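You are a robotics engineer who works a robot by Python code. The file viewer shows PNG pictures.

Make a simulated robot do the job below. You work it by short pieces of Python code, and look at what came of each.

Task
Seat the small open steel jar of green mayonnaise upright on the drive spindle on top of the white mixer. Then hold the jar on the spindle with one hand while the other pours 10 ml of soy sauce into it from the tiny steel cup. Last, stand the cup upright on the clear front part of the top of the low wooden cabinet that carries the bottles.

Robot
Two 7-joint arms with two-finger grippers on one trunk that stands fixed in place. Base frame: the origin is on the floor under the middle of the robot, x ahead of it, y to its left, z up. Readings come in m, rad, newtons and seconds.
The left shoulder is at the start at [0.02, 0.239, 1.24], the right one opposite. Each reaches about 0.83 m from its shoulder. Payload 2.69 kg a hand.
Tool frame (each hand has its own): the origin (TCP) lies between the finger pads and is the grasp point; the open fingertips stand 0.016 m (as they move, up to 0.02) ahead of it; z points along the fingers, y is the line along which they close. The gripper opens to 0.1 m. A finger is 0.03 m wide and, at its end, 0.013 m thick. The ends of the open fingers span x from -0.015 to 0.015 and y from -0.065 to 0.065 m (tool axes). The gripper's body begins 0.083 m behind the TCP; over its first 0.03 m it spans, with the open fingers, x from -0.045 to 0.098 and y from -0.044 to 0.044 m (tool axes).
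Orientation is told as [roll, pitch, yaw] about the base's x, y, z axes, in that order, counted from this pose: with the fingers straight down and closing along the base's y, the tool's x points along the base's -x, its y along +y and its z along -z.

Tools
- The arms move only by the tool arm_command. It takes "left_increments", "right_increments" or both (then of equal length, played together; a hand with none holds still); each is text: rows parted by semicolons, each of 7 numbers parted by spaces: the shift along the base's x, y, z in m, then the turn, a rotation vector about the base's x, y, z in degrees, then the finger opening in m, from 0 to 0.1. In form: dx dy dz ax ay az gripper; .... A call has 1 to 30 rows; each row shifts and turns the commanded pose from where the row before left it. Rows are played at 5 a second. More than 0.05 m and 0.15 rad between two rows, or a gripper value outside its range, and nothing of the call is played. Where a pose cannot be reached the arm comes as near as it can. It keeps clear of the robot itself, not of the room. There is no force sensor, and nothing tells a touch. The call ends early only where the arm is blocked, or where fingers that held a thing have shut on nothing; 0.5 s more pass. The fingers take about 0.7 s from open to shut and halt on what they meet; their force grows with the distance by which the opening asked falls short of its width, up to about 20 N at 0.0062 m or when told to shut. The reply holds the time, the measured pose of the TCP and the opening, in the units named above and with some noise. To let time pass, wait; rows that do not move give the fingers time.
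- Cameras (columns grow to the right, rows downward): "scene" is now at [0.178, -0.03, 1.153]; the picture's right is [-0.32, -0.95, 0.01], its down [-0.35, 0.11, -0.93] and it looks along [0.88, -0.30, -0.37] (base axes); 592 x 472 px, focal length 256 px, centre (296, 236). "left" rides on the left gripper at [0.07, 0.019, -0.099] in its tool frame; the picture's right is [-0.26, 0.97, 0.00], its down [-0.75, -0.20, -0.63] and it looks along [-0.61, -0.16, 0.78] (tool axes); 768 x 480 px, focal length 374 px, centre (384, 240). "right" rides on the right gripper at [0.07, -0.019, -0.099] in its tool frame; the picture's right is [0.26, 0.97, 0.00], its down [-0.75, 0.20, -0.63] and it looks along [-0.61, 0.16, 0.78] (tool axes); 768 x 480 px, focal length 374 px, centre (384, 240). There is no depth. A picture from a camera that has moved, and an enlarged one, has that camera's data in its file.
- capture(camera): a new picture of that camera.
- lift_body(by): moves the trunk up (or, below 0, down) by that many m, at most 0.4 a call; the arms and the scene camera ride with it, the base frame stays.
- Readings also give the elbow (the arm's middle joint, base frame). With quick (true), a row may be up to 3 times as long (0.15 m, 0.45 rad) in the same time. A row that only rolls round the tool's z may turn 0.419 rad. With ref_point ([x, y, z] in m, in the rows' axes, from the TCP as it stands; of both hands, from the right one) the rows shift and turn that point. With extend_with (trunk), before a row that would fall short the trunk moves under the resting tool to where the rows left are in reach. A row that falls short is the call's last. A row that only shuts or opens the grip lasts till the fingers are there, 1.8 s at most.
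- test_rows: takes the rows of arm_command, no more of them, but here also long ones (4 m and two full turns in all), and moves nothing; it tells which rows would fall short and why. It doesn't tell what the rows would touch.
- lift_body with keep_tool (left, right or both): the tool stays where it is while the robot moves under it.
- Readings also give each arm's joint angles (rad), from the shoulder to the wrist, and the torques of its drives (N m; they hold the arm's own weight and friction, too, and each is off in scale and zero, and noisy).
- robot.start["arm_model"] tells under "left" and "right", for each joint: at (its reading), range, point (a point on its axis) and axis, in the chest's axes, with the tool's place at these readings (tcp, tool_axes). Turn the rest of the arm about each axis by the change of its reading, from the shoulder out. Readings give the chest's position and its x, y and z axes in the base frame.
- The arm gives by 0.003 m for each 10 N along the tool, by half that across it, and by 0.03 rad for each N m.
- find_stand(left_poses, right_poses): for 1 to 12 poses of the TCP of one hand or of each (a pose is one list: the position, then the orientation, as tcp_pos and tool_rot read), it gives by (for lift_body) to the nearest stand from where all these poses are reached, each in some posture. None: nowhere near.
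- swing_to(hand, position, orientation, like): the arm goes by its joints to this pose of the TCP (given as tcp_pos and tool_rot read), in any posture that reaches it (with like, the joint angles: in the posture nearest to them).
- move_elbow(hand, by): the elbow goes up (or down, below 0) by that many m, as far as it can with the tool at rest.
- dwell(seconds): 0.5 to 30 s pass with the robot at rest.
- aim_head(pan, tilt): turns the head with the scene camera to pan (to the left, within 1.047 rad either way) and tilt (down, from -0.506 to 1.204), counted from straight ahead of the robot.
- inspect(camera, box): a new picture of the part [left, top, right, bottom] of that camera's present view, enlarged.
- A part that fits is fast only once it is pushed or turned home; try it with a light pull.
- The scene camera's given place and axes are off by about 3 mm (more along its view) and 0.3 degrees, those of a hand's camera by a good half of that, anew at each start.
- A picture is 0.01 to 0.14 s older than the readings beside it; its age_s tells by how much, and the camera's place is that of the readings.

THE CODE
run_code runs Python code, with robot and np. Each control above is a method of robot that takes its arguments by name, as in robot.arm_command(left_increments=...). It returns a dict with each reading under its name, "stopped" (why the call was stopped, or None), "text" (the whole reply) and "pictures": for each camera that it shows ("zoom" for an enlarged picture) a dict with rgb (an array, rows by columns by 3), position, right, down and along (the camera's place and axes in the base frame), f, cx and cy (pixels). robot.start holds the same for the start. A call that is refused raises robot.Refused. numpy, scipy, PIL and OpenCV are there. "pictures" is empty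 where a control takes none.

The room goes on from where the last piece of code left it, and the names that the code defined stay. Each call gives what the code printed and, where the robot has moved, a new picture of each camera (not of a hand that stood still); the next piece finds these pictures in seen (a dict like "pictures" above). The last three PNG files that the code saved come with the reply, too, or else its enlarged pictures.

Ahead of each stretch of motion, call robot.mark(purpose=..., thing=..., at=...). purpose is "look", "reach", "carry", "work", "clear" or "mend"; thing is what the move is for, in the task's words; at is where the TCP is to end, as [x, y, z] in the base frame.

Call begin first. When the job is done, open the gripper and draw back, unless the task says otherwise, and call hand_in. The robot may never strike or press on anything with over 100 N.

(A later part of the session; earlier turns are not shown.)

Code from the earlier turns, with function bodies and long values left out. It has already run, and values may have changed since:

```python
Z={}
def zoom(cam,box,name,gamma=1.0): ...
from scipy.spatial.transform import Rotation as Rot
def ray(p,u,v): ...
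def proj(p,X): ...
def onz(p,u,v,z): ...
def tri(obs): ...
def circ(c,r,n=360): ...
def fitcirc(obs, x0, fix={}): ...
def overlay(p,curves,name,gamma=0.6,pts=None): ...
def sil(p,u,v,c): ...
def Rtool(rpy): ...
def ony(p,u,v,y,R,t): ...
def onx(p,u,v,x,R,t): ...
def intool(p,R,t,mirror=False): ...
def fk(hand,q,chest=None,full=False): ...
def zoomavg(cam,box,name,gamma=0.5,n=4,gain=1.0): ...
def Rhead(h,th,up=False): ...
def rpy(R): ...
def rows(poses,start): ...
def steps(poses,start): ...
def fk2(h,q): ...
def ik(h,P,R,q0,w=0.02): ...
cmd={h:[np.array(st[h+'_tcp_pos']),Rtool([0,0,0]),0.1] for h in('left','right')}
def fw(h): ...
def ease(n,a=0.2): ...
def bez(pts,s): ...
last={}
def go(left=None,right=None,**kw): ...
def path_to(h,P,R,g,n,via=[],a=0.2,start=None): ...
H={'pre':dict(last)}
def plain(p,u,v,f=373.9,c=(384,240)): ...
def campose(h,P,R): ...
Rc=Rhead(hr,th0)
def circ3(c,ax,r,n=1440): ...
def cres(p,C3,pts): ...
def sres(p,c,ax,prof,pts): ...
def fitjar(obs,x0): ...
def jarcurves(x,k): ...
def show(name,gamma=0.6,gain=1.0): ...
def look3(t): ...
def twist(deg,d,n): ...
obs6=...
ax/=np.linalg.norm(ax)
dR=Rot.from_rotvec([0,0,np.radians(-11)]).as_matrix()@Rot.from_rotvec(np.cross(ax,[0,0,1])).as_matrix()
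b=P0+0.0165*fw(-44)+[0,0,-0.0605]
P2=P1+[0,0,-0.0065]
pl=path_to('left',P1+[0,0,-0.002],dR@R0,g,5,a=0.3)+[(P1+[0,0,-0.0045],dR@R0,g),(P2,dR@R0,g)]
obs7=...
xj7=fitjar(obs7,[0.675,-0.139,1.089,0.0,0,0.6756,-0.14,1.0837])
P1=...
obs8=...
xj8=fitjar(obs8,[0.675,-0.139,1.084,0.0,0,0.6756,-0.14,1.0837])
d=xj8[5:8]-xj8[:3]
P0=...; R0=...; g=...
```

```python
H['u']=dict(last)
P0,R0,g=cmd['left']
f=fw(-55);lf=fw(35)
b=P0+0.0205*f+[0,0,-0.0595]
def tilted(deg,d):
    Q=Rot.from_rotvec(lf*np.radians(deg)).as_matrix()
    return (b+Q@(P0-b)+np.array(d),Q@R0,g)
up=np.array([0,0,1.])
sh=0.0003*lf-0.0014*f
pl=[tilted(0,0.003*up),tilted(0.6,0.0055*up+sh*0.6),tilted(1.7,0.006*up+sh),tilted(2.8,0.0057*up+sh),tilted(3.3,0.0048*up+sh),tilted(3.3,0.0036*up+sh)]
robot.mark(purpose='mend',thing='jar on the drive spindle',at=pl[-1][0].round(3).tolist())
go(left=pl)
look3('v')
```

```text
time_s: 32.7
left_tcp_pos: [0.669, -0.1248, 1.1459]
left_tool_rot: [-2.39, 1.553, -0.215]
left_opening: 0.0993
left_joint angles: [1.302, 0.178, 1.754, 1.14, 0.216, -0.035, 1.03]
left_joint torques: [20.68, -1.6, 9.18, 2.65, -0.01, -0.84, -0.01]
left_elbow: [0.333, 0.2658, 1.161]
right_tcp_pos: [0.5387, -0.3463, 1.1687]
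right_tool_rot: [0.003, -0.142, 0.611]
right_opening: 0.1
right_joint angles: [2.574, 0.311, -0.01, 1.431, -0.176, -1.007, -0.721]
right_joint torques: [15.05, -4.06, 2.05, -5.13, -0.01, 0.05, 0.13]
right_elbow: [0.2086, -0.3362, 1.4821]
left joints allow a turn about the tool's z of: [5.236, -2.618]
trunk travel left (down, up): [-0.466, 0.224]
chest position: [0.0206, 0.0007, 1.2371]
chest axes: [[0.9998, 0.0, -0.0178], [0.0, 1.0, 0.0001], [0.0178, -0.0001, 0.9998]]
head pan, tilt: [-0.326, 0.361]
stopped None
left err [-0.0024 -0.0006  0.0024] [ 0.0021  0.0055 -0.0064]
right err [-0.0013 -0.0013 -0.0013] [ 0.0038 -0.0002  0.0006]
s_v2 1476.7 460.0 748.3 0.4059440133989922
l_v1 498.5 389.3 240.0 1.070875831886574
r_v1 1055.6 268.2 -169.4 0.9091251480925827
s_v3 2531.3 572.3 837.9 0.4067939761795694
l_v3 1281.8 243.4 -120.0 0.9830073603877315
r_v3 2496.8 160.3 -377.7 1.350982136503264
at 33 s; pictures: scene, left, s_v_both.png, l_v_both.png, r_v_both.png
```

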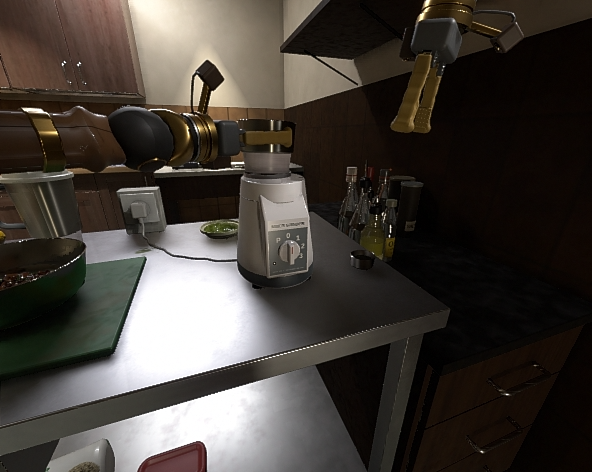

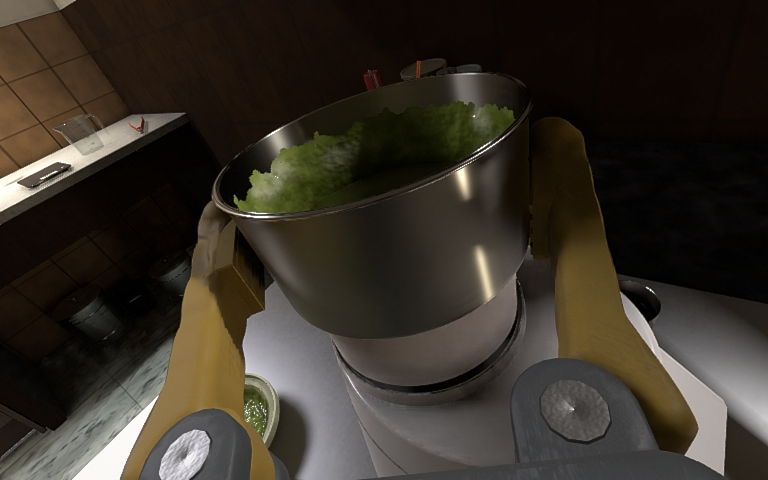

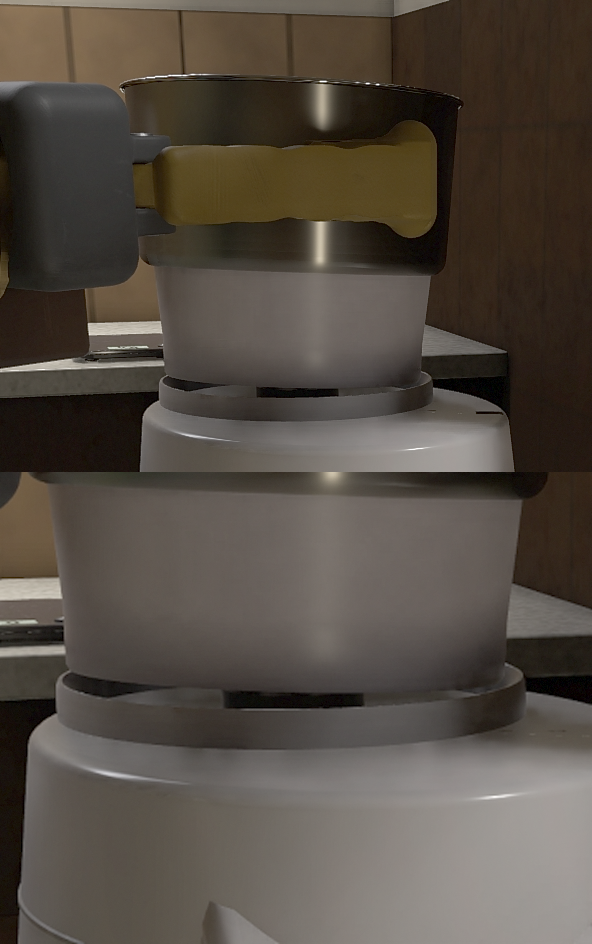

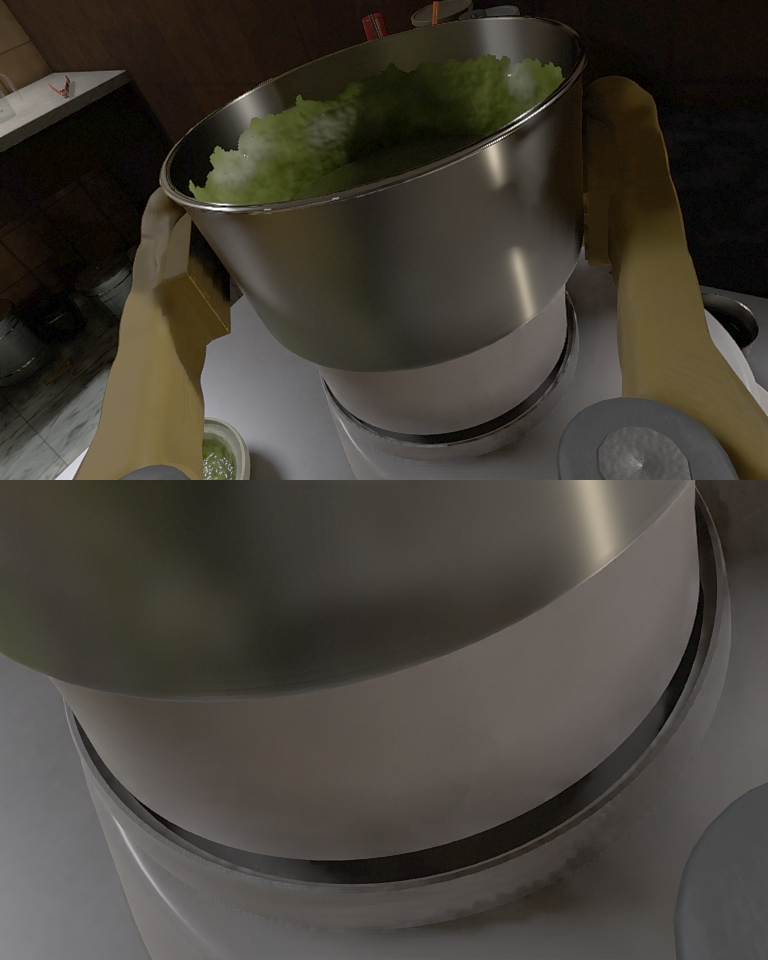

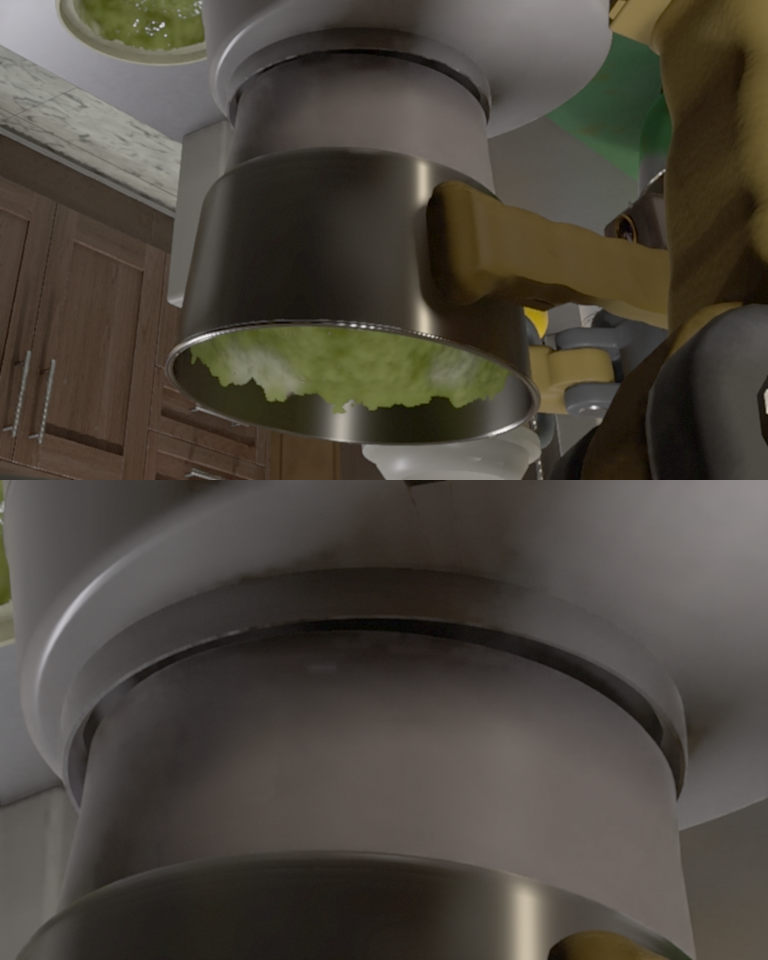

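```python
H['v']=dict(last)
obs9={'left':dict(rim=[(Z['l_v1'],obs6['left']['rim'][0][1])],base=[(Z['l_v3'],[(130,308),(190,353),(260,375),(340,380),(420,368),(500,342),(580,297),(640,239),(686,160)])],
   ring=[(Z['l_v3'],[(78,255),(120,318),(180,366),(260,396),(350,406),(430,398),(510,372),(590,328),(655,266),(707,180)])]),
 'right':dict(rim=[(Z['r_v1'],[(168,366),(190,342),(250,326),(330,324),(410,333),(480,352),(522,374),(538,400),(515,424),(460,438),(380,442),(290,432),(205,405)])],
  base=[(Z['r_v3'],[(100,247),(160,193),(260,160),(380,152),(490,170),(590,212),(655,265)])],
  ring=[(Z['r_v3'],obs7['right']['ring'][0][1])],skirt=[(Z['r_v3'],[(79,340),(69,400),(680,340),(684,400)])],ringsil=[(Z['r_v3'],[(63,287),(688,275)])]),
 'scene':dict(ring=[(Z['s_v3'],[(100,225),(160,233),(230,237),(300,237),(400,233),(470,225)])],ringsil=[(Z['s_v3'],[(56,210),(526,206)])],
  base=[(Z['s_v3'],[(90,205),(150,213),(250,219),(350,221),(450,219)])],
  rim=[(Z['s_v2'],[(200,77),(300,79),(400,88)])],skirt=[(Z['s_v3'],[(67,190),(64,140),(505,198),(509,140)])],rimsil=[(Z['s_v2'],[(464,104),(120,88)])])}
xj9=fitjar(obs9,[0.675,-0.139,1.084,0.03,-0.04,0.6756,-0.14,1.0837])
for drop in obs9: fitjar({k:v for k,v in obs9.items() if k!=drop},xj9[:8])
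d=xj9[5:8]-xj9[:3];print(d@f,d@lf)
if np.linalg.norm(d[:2])<0.0025:
    P0,R0,g=cmd['left'];dd=np.r_[d[:2],0]
    go(left=[(P0+dd*0.7-0.0003*up,R0,g),(P0+dd-0.001*up,R0,g),(P0+dd-0.002*up,R0,g)])
    look3('w')
```

```text
base [ 0.6784 -0.1386  1.0837] tilt deg [ 2.2 -2.5] ring [ 0.6787 -0.1399  1.0831] diff [ 0.0002 -0.0014 -0.0006] [0.0417 0.0444 0.0849] [ 0.0007  0.      0.0011  0.     -0.0001 -0.003  -0.0102  0.      0.0022] rms 1.01
base [ 0.6777 -0.1384  1.0812] tilt deg [ 2.41 -2.64] ring [ 0.678  -0.1394  1.0807] diff [ 0.0004 -0.001  -0.0004] [0.0417 0.045  0.085 ] [ 0.0008  0.0001 -0.0007 -0.0085 -0.0004  0.0045] rms 0.74
base [ 0.6792 -0.1391  1.0844] tilt deg [ 1.73 -2.3 ] ring [ 0.6794 -0.1407  1.0834] diff [ 0.0001 -0.0015 -0.001 ] [0.042  0.0447 0.0858] [ 0.0008  0.0001 -0.0003 -0.0067 -0.0004  0.0013] rms 0.82
base [ 0.6787 -0.1387  1.083 ] tilt deg [ 2.2 -2.5] ring [ 0.6788 -0.1401  1.0824] diff [ 0.0002 -0.0014 -0.0005] [0.0417 0.0444 0.0847] [ 0.0004  0.0003  0.0021 -0.0004 -0.0003 -0.0021] rms 0.94
0.00127846496744268 -0.0005911515980716305
time_s: 33.7
left_tcp_pos: [0.6689, -0.1262, 1.1419]
left_tool_rot: [-2.364, 1.548, -0.186]
left_opening: 0.0993
left_joint angles: [1.295, 0.171, 1.759, 1.133, 0.215, -0.035, 1.023]
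left_joint torques: [20.21, -2.71, 8.77, 2.81, 0.01, -0.94, 0.04]
left_elbow: [0.3331, 0.2638, 1.1556]
right_tcp_pos: [0.5386, -0.3462, 1.1688]
right_tool_rot: [0.003, -0.142, 0.611]
right_opening: 0.1
right_joint angles: [2.574, 0.311, -0.01, 1.431, -0.176, -1.007, -0.721]
right_joint torques: [15.11, -4.5, 1.93, -4.85, -0.05, 0.07, 0.11]
right_elbow: [0.2086, -0.3362, 1.4821]
left joints allow a turn about the tool's z of: [5.236, -2.618]
trunk travel left (down, up): [-0.466, 0.224]
chest position: [0.0206, 0.0009, 1.2371]
chest axes: [[0.9998, 0.0, -0.0178], [0.0, 1.0, -0.0001], [0.0178, 0.0001, 0.9998]]
head pan, tilt: [-0.326, 0.361]
stopped None
left err [-0.0027 -0.0006  0.0004] [ 0.0016  0.0005 -0.0034]
right err [-0.0014 -0.0012 -0.0012] [ 0.0038 -0.0002  0.0006]
s_w2 1476.7 460.0 748.3 0.4053022169415178
l_w1 498.5 389.3 240.0 1.73975830078125
r_w1 1055.6 268.2 -169.4 1.6920368358636142
s_w3 2531.3 572.3 837.9 0.40706178901358986
l_w3 1281.8 243.4 -120.0 0.432738353587963
r_w3 2496.8 160.3 -377.7 2.0623250269349933
at 34 s; pictures: scene, s_w_both.png, l_w_both.png, r_w_both.png
```

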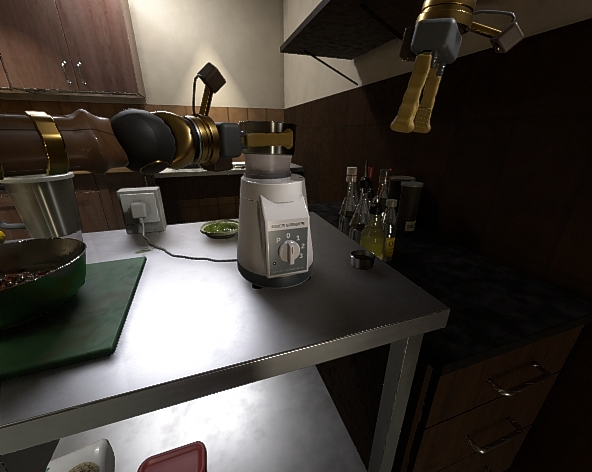

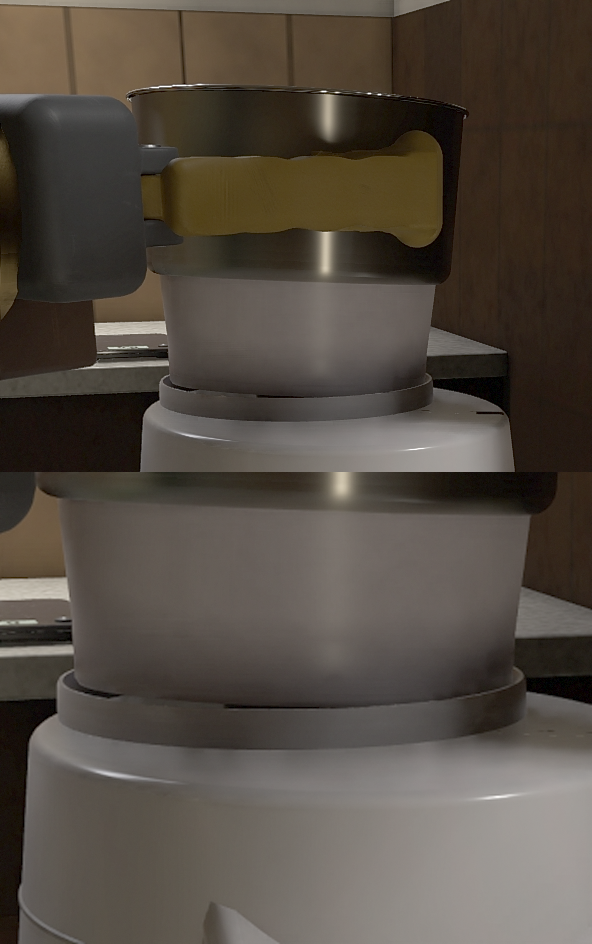

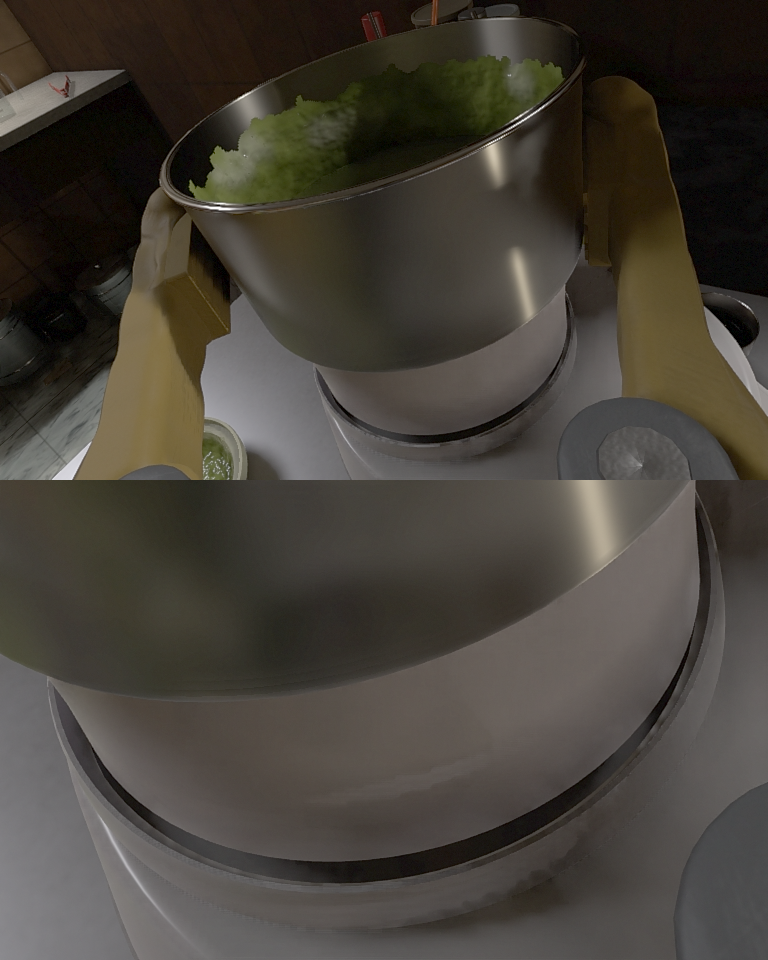

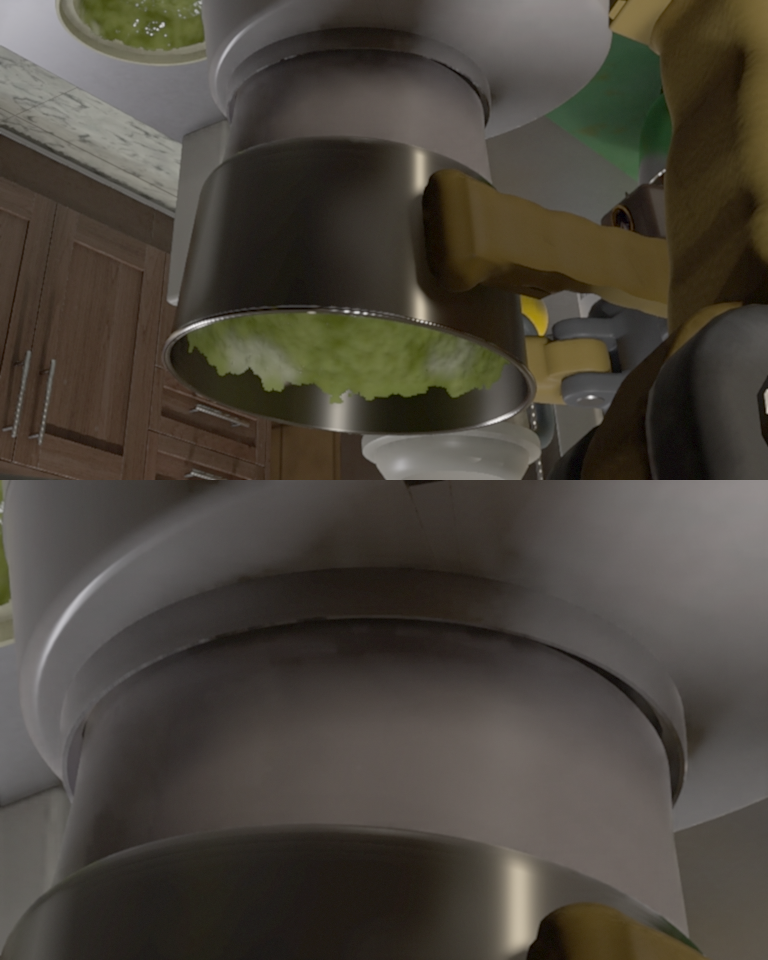

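```python
H['w']=dict(last)
P0,R0,g=cmd['left']
b=P0+(0.017+0.042)*f+[0,0,-0.063]
pl=[tilted(0,-0.0007*up),tilted(-0.2,-0.0014*up),tilted(-1.0,-0.0016*up),tilted(-1.9,-0.0018*up),tilted(-2.7,-0.002*up),tilted(-3.2,-0.0026*up),tilted(-3.2,-0.0034*up)]
robot.mark(purpose='work',thing='jar onto the drive spindle of the white mixer',at=pl[-1][0].round(3).tolist())
go(left=pl)
look3('x')
```

```text
time_s: 35.4
left_tcp_pos: [0.6669, -0.1218, 1.1371]
left_tool_rot: [-2.9, 1.499, -0.723]
left_opening: 0.0993
left_joint angles: [1.208, 0.162, 1.859, 1.127, 0.18, -0.073, 0.944]
left_joint torques: [18.79, -3.99, 6.49, 3.44, 0.25, -1.15, 0.17]
left_elbow: [0.3243, 0.265, 1.1342]
right_tcp_pos: [0.5383, -0.346, 1.169]
right_tool_rot: [0.003, -0.142, 0.611]
right_opening: 0.1
right_joint angles: [2.574, 0.311, -0.01, 1.431, -0.176, -1.007, -0.721]
right_joint torques: [14.94, -4.34, 2.02, -4.74, -0.02, 0.1, 0.12]
right_elbow: [0.2086, -0.3362, 1.4821]
left joints allow a turn about the tool's z of: [5.061, -2.793]
trunk travel left (down, up): [-0.466, 0.224]
chest position: [0.0202, 0.0011, 1.2372]
chest axes: [[0.9998, 0.0, -0.0175], [0.0, 1.0, -0.0003], [0.0175, 0.0003, 0.9998]]
head pan, tilt: [-0.326, 0.361]
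stopped None
left err [-0.0028  0.001   0.0024] [ 0.0042  0.0009 -0.0047]
right err [-0.0017 -0.001  -0.001 ] [ 0.0038 -0.0002  0.0006]
s_x2 1476.7 460.0 748.3 0.40672061097114065
l_x1 498.5 389.3 240.0 3.0252323857060186
r_x1 1055.6 268.2 -169.4 0.6220993081984528
s_x3 2531.3 572.3 837.9 0.4064838143227974
l_x3 1281.8 243.4 -120.0 1.181227394386574
r_x3 2496.8 160.3 -377.7 2.2256642997112746
at 35 s; pictures: scene, left, s_x_both.png, l_x_both.png, r_x_both.png
```

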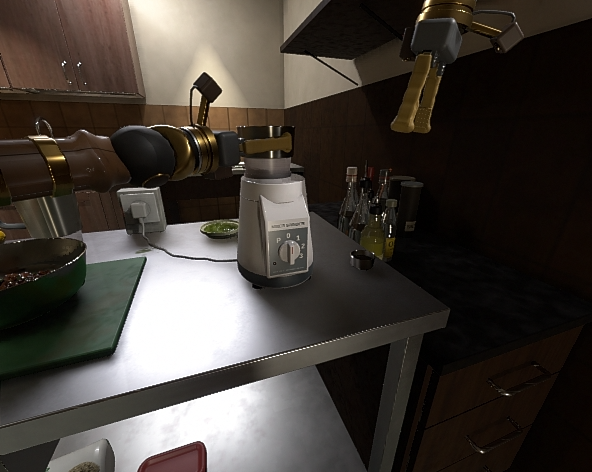

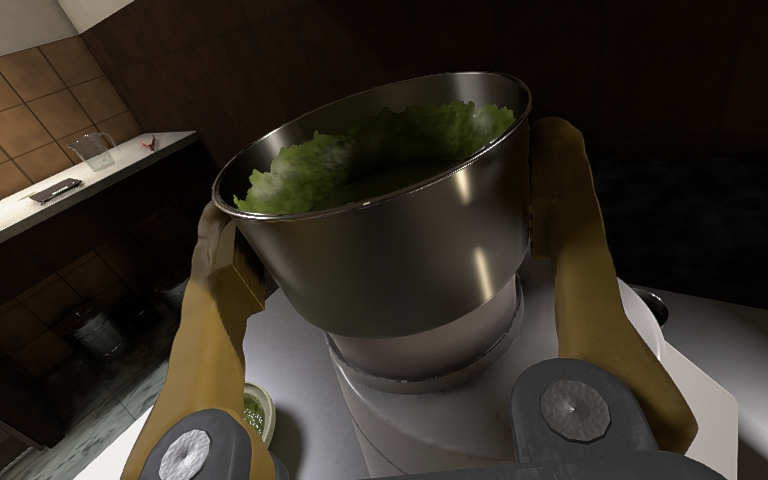

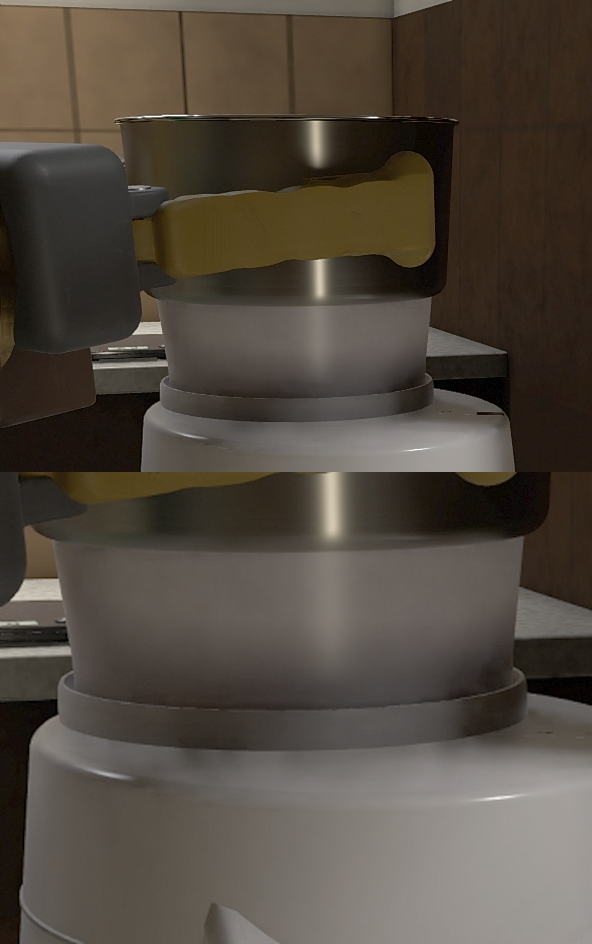

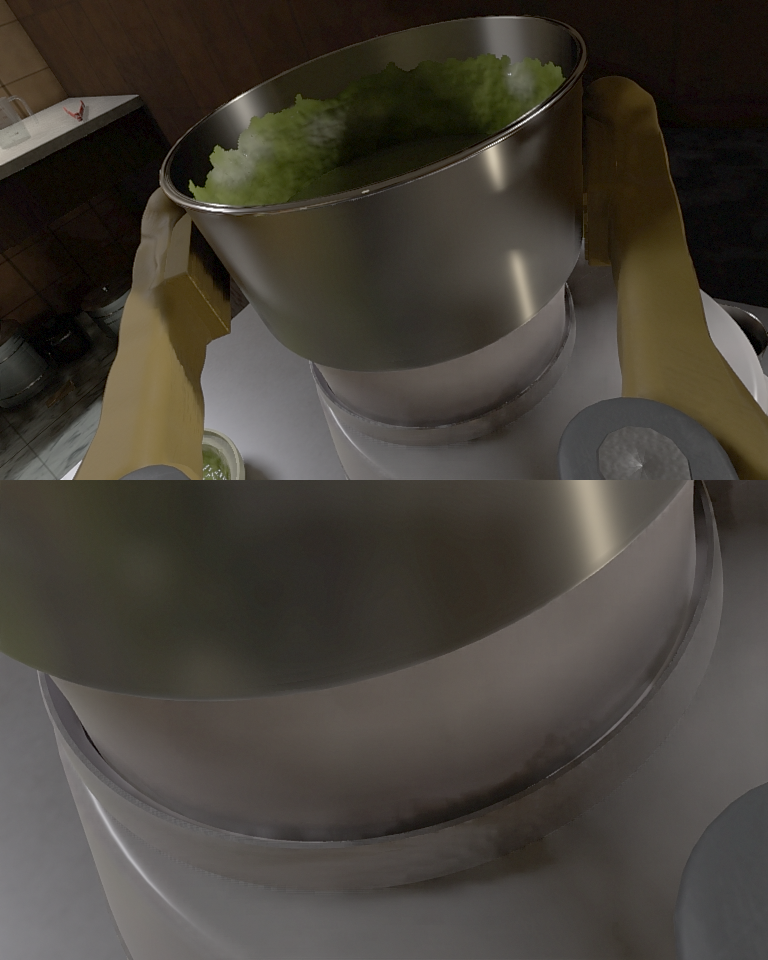

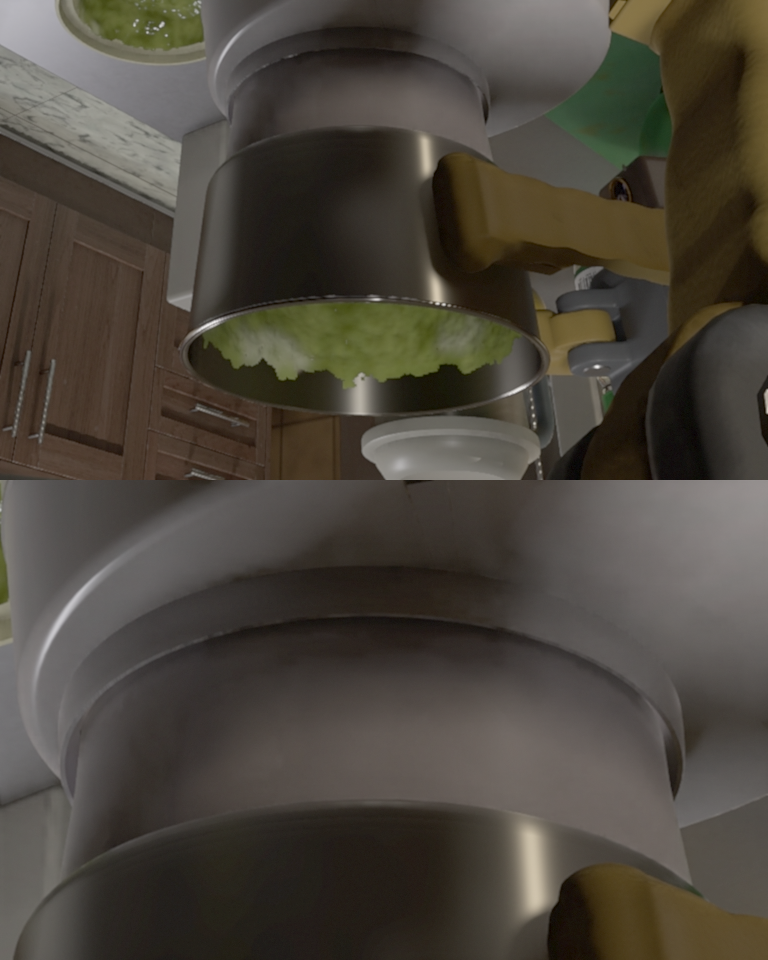

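```python
H['x']=dict(last)
p=zoomavg('right',[312,28,388,102],'r_cup3',0.5,gain=1.5)
print({k:v for k,v in p.items() if k!='rgb'})
Pr=np.array(last['right_tcp_pos']);Rr2=Rtool(last['right_tool_rot'])
print('cam',Rr2.T@(p['position']-Pr))
p=zoomavg('scene',[345,245,380,273],'s_cup3',0.5,gain=1.5)
print({k:v for k,v in p.items() if k!='rgb'})
```

```text
r_cup3 2425.1 604.5 1375.1 1.8460392083007366
{'position': array([ 0.4834, -0.408 ,  1.2565]), 'right': array([-0.7635,  0.6448, -0.0351]), 'down': array([0.4215, 0.5389, 0.7293]), 'along': array([ 0.4892,  0.5421, -0.6832]), 'f': 2425.1, 'cx': 604.5, 'cy': 1375.1, 'age_s': 0.043}
cam [ 0.0673419  -0.01899309 -0.09807441]
s_cup3 4104.8 -768.0 -132.0 0.611816762772093
{'position': array([ 0.1782, -0.0296,  1.1526]), 'right': array([-0.321 , -0.9471,  0.0059]), 'down': array([-0.3517,  0.1134, -0.9292]), 'along': array([ 0.8794, -0.3003, -0.3695]), 'f': 4104.8, 'cx': -768.0, 'cy': -132.0, 'age_s': 0.029}
at 35 s; pictures: r_cup3.png, s_cup3.png
```

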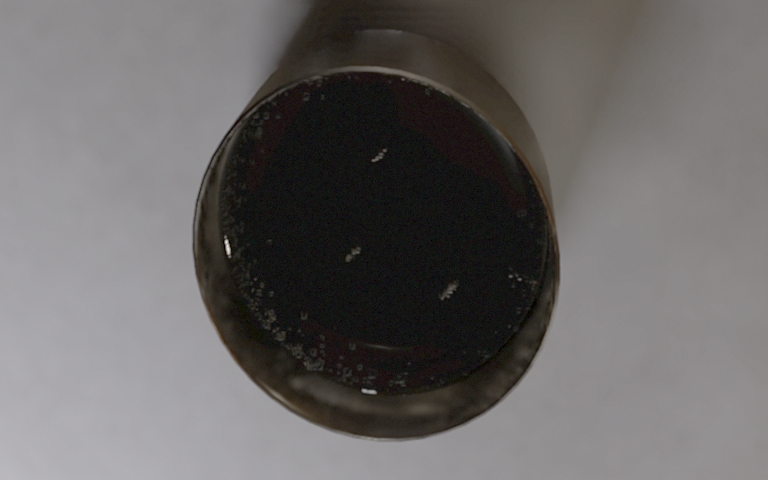

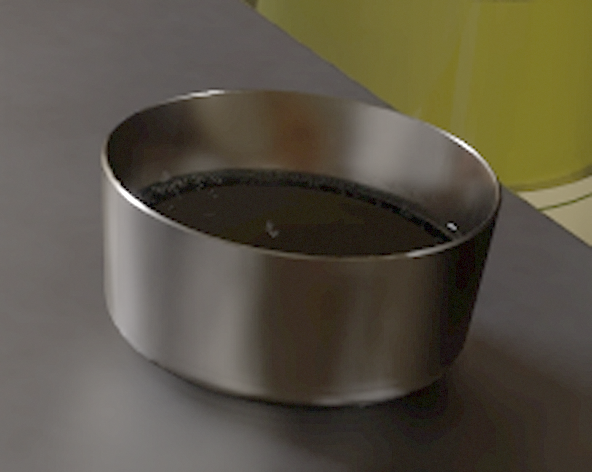

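```python
p=Z['r_cup3']
rim=np.array([(194,240),(210,165),(260,102),(350,69),(420,78),(490,122),(540,190),(558,270),(540,350),(480,416),(390,440),(300,416),(225,340)],float)
print(fitcirc([(p,rim)],[0.6052,-0.3282,0.9104,0.026],fix={3:0.026}))
cc,e=fitcirc([(p,rim)],[0.6052,-0.3282,0.908,0.026],fix={2:0.908});print(cc,e)
CUP=cc[:2]
Ph=np.r_[CUP,0.955]
prr=path_to('right',Ph,Rc,0.075,12,via=[np.r_[CUP,1.03]],a=0.25)
P0,R0,g=cmd['left']
pl=[(P0-0.0035*up*min(1,(i+1)/3),R0,g) for i in range(12)]
t=robot.test_rows(left_increments=rows(pl,cmd['left']),right_increments=rows(prr,cmd['right']))['text'];print(t)
if t.startswith('every'):
    robot.mark(purpose='reach',thing='tiny steel cup',at=[*CUP.round(3).tolist(),0.906])
    go(left=pl,right=prr)
    zoomavg('scene',[230,106,305,188],'s_y2',0.6,n=2)
    zoomavg('scene',[325,195,415,280],'s_y4',0.5,n=2)
```

```text
(array([ 0.6111, -0.3265,  0.9045,  0.026 ]), np.float64(0.14))
[ 0.6099 -0.3273  0.908   0.0257] 0.14
every row is in reach
time_s: 39.0
left_tcp_pos: [0.6649, -0.1215, 1.136]
left_tool_rot: [-2.925, 1.491, -0.748]
left_opening: 0.0987
left_joint angles: [1.199, 0.159, 1.868, 1.124, 0.18, -0.079, 0.934]
left_joint torques: [15.03, -2.79, 4.14, 2.2, 0.07, -0.37, 0.11]
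left_elbow: [0.3259, 0.2616, 1.1298]
right_tcp_pos: [0.609, -0.3276, 0.9557]
right_tool_rot: [0.004, -0.142, 0.611]
right_opening: 0.0747
right_joint angles: [1.974, 0.279, 0.103, 1.1, -0.134, -0.761, -0.749]
right_joint torques: [20.11, -1.49, 1.28, -4.11, -0.07, 0.1, 0.08]
right_elbow: [0.316, -0.3241, 1.3316]
left joints allow a turn about the tool's z of: [5.061, -2.793]
right joints allow a turn about the tool's z of: [4.189, -2.618]
trunk travel left (down, up): [-0.466, 0.224]
chest position: [0.0216, -0.0, 1.239]
chest axes: [[0.9999, 0.0, -0.0169], [0.0, 1.0, -0.0003], [0.0169, 0.0003, 0.9999]]
head pan, tilt: [-0.326, 0.361]
stopped None
left err [-0.0048  0.0013  0.0048] [-0.0025 -0.0037 -0.0048]
right err [-0.0009 -0.0003  0.0007] [0.0046 0.0003 0.0007]
s_y2 1476.7 460.0 748.3 0.40593625935257294
s_y4 1424.6 -114.9 227.7 0.3955571699877844
at 39 s; pictures: scene, right, s_y2.png, s_y4.png
```

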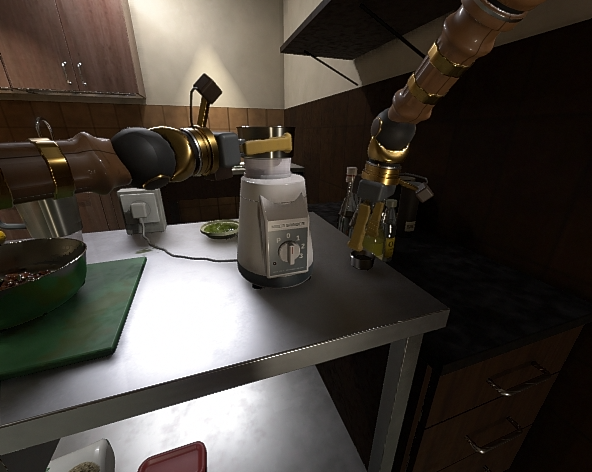

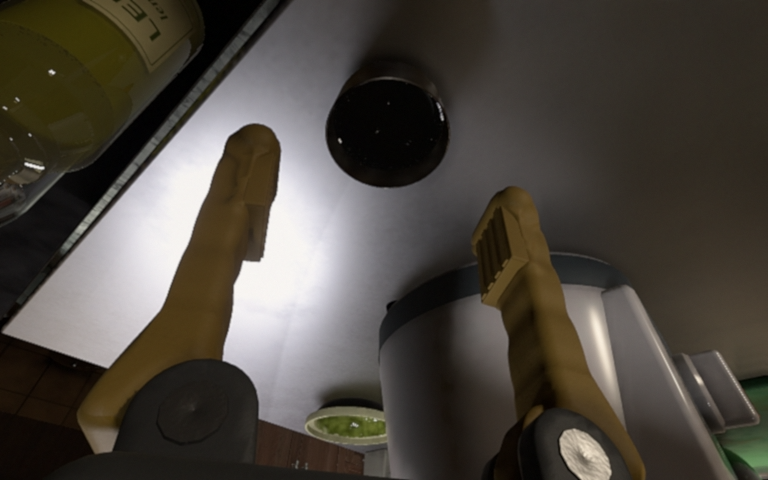

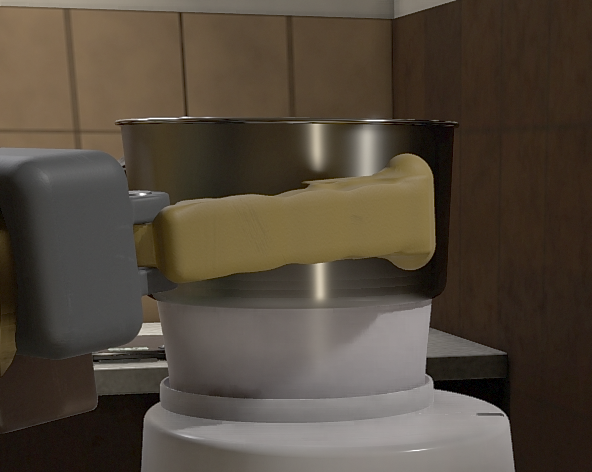

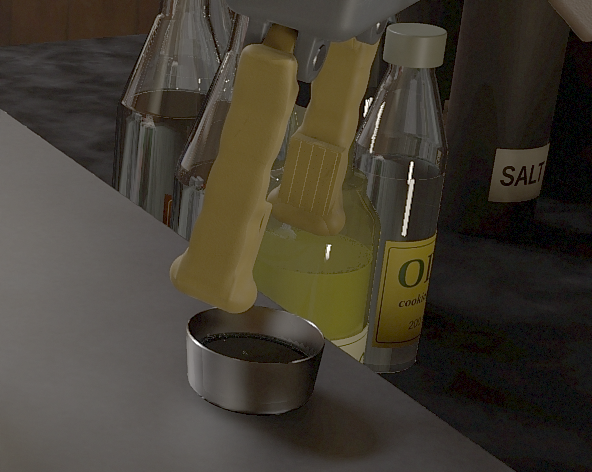

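```python
H['y']=dict(last);H['y_seen']=dict(seen)
p=zoomavg('right',[315,52,460,195],'r_cup4',0.5,gain=2,n=6)
Pr=np.array(last['right_tcp_pos']);Rr2=Rtool(last['right_tool_rot'])
print('cam',Rr2.T@(p['position']-Pr),p['position'])
for q in [(193,411),(584,455)]: print('pivot',q,onx(seen['right'],*q,0.0135,Rr2,Pr))
p=zoomavg('scene',[340,235,385,273],'s_cup4',0.5,gain=1.5,n=6)
zoomavg('left',[200,60,560,420],'l_y1',0.6,n=2)
```

```text
r_cup4 1254.9 372.3 631.0 1.538825497236301
cam [ 0.07011441 -0.01734265 -0.09686724] [ 0.5511 -0.3898  1.0416]
pivot (193, 411) [ 0.0135 -0.0299 -0.0713]
pivot (584, 455) [ 0.0135  0.0324 -0.0707]
s_cup4 3186.6 -530.0 12.4 0.6717400810108619
l_y1 498.5 389.3 240.0 0.881041576244213
at 39 s; pictures: r_cup4.png, s_cup4.png, l_y1.png
```

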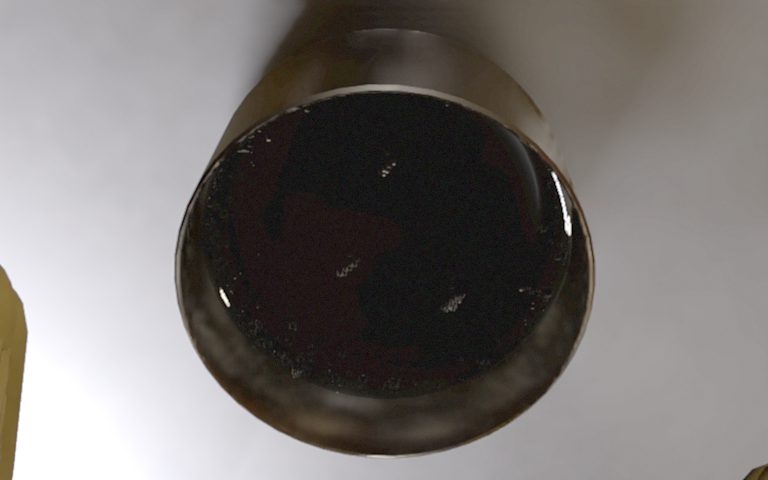

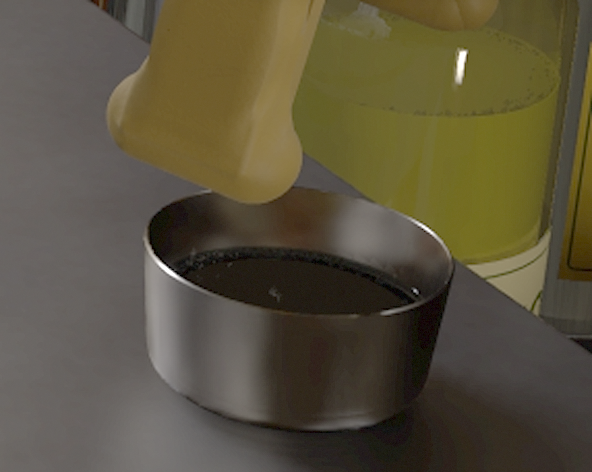

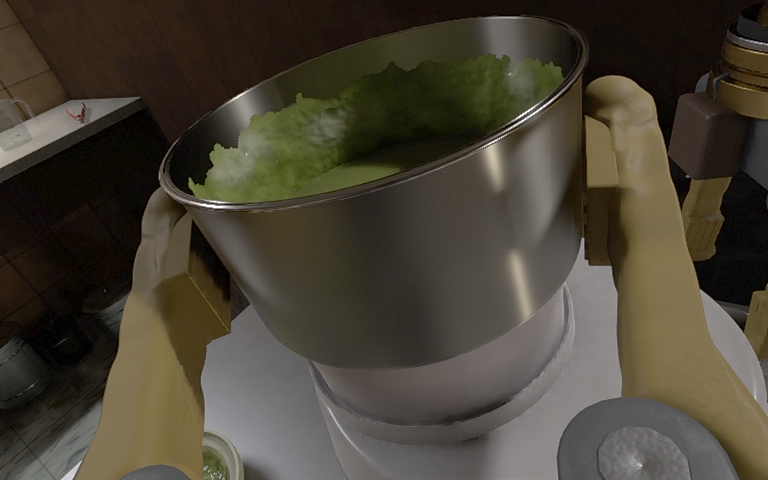

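```python
p=dict(Z['r_cup4']);p['position']=Pr+Rr2@[0.07,-0.019,-0.099]
rim4=np.array([(177,262),(190,205),(230,146),(300,103),(375,88),(450,98),(520,135),(570,195),(592,265),(577,340),(530,404),(460,445),(385,457),(300,440),(230,393),(190,335)],float)
for r_ in (0.0255,0.0258,0.026): print(fitcirc([(p,rim4)],[0.609,-0.327,0.908,r_],fix={3:r_}))
rim2=np.array([(184,265),(200,190),(250,122),(310,86),(380,76),(460,95),(530,150),(565,215),(574,270),(550,355),(480,422),(380,451),(290,430),(215,360)],float)
c4,e=fitcirc([(p,rim4),(Z['r_cup3'],rim),(Z['r_cup2'],rim2)],[0.609,-0.327,0.908,0.026]);print('3 views',c4,e)
# radius from range change: distance/radius in each view
for pp,rr in((p,rim4),(Z['r_cup3'],rim),(Z['r_cup2'],rim2)):
    c_,_=fitcirc([(pp,rr)],[0.609,-0.327,0.908,0.026],fix={3:0.026});print(pp['position'][2],(pp['position'][2]-c_[2])/0.026)
c4,e=fitcirc([(p,rim4)],[0.609,-0.327,0.908,0.0258],fix={3:0.0258})
liq=np.array([(205,235),(222,300),(265,352),(330,389),(400,397),(470,376),(530,330),(565,270)],float)
print('liq',fitcirc([(p,liq)],[*c4[:2],0.897,0.0245],fix={0:c4[0],1:c4[1]}))
bot=np.array([(265,78),(300,48),(345,32),(390,29),(440,37),(490,62),(525,95)],float)
print('bot',fitcirc([(p,bot)],[*c4[:2],0.885,0.023],fix={0:c4[0],1:c4[1]}))
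print('in tool',Rr2.T@(c4[:3]-Pr),'base',c4[:3]-Pr)
ps=Z['s_cup4']
rims=np.array([(145,238),(155,214),(190,195),(330,192),(390,208),(435,233),(453,262),(438,292),(390,312),(330,316),(260,309),(200,291),(160,264)],float)
c5,e=fitcirc([(ps,rims)],[0.606,-0.328,0.91,0.0258],fix={3:0.0258});print('scene',c5,e)
ps2=dict(Z['s_y4']);ps2['position']=ps2['position']+(c4[:3]-c5[:3])
tips=[np.array([Pr+Rr2@[x,s*0.045,0.0188] for x in np.linspace(-0.015,0.015,60)]) for s in(1,-1)]
overlay(ps2,tips+[circ(c4[:3],0.0258)],'o1',0.5)
```

```text
(array([ 0.6094, -0.3287,  0.9073,  0.0255]), np.float64(0.08))
(array([ 0.61  , -0.328 ,  0.9057,  0.0258]), np.float64(0.08))
(array([ 0.6105, -0.3275,  0.9046,  0.026 ]), np.float64(0.08))
3 views [ 0.6111 -0.3263  0.9021  0.0262] 0.74
1.0437209105265002 5.350804251019239
1.2565 13.542307692307691
1.3813 18.403846153846153
liq (array([ 0.61  , -0.328 ,  0.8945,  0.0237]), np.float64(0.2))
bot (array([ 0.61  , -0.328 ,  0.8824,  0.0232]), np.float64(0.19))
in tool [ 0.0064925  -0.00109963  0.04957619] base [ 0.001  -0.0004 -0.05  ]
scene [ 0.5998 -0.3244  0.9136  0.0258] 0.14
at 39 s; pictures: o1.png
```

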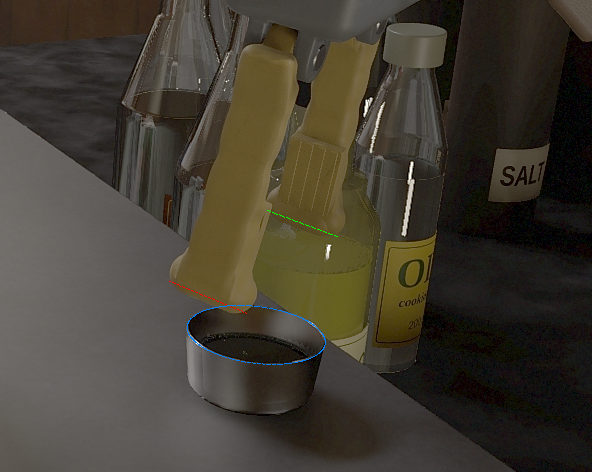

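```python
Pc=cmd['right'][0]+[0.001,-0.0004,-0.0495]
prr=path_to('right',Pc,Rc,0.075,7,a=0.3)+[(Pc,Rc,0.075),(Pc,Rc,0.06),(Pc,Rc,0.054),(Pc,Rc,0.043)]
P0,R0,g=cmd['left']
pl=[(P0+0.002*up*min(1,(i+1)/3),R0,g) for i in range(len(prr))]
go(left=pl,right=prr)
zoomavg('right',[280,70,490,280],'r_cup5',0.5,gain=2,n=4)
zoomavg('scene',[335,225,395,280],'s_cup5',0.5,gain=1.5,n=3)
```

```text
time_s: 42.0
left_tcp_pos: [0.6654, -0.1216, 1.1361]
left_tool_rot: [-2.928, 1.497, -0.753]
left_opening: 0.0987
left_joint angles: [1.208, 0.161, 1.857, 1.121, 0.183, -0.082, 0.944]
left_joint torques: [17.9, -2.79, 5.79, 2.81, 0.16, -0.68, 0.21]
left_elbow: [0.3245, 0.2625, 1.1347]
right_tcp_pos: [0.6105, -0.3271, 0.9054]
right_tool_rot: [0.007, -0.139, 0.612]
right_opening: 0.0487
right_joint angles: [1.843, 0.276, 0.127, 1.011, -0.124, -0.728, -0.766]
right_joint torques: [19.26, -1.13, 1.56, -3.62, -0.01, 0.08, 0.04]
right_elbow: [0.3277, -0.3209, 1.2966]
left joints allow a turn about the tool's z of: [5.061, -2.793]
right joints allow a turn about the tool's z of: [4.189, -2.443]
trunk travel left (down, up): [-0.466, 0.224]
chest position: [0.0218, -0.0, 1.239]
chest axes: [[0.9999, 0.0, -0.0172], [0.0, 1.0, -0.0004], [0.0172, 0.0004, 0.9999]]
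head pan, tilt: [-0.326, 0.361]
stopped None
left err [-0.0043  0.0012  0.0029] [ 0.0014  0.0008 -0.0068]
right err [-0.0004  0.0006 -0.0001] [0.0053 0.0045 0.0021]
r_cup5 854.6 381.7 388.6 1.1352307090331937
s_cup5 2201.6 -296.1 94.4 0.5413497428871807
at 42 s; pictures: scene, right, r_cup5.png, s_cup5.png
```

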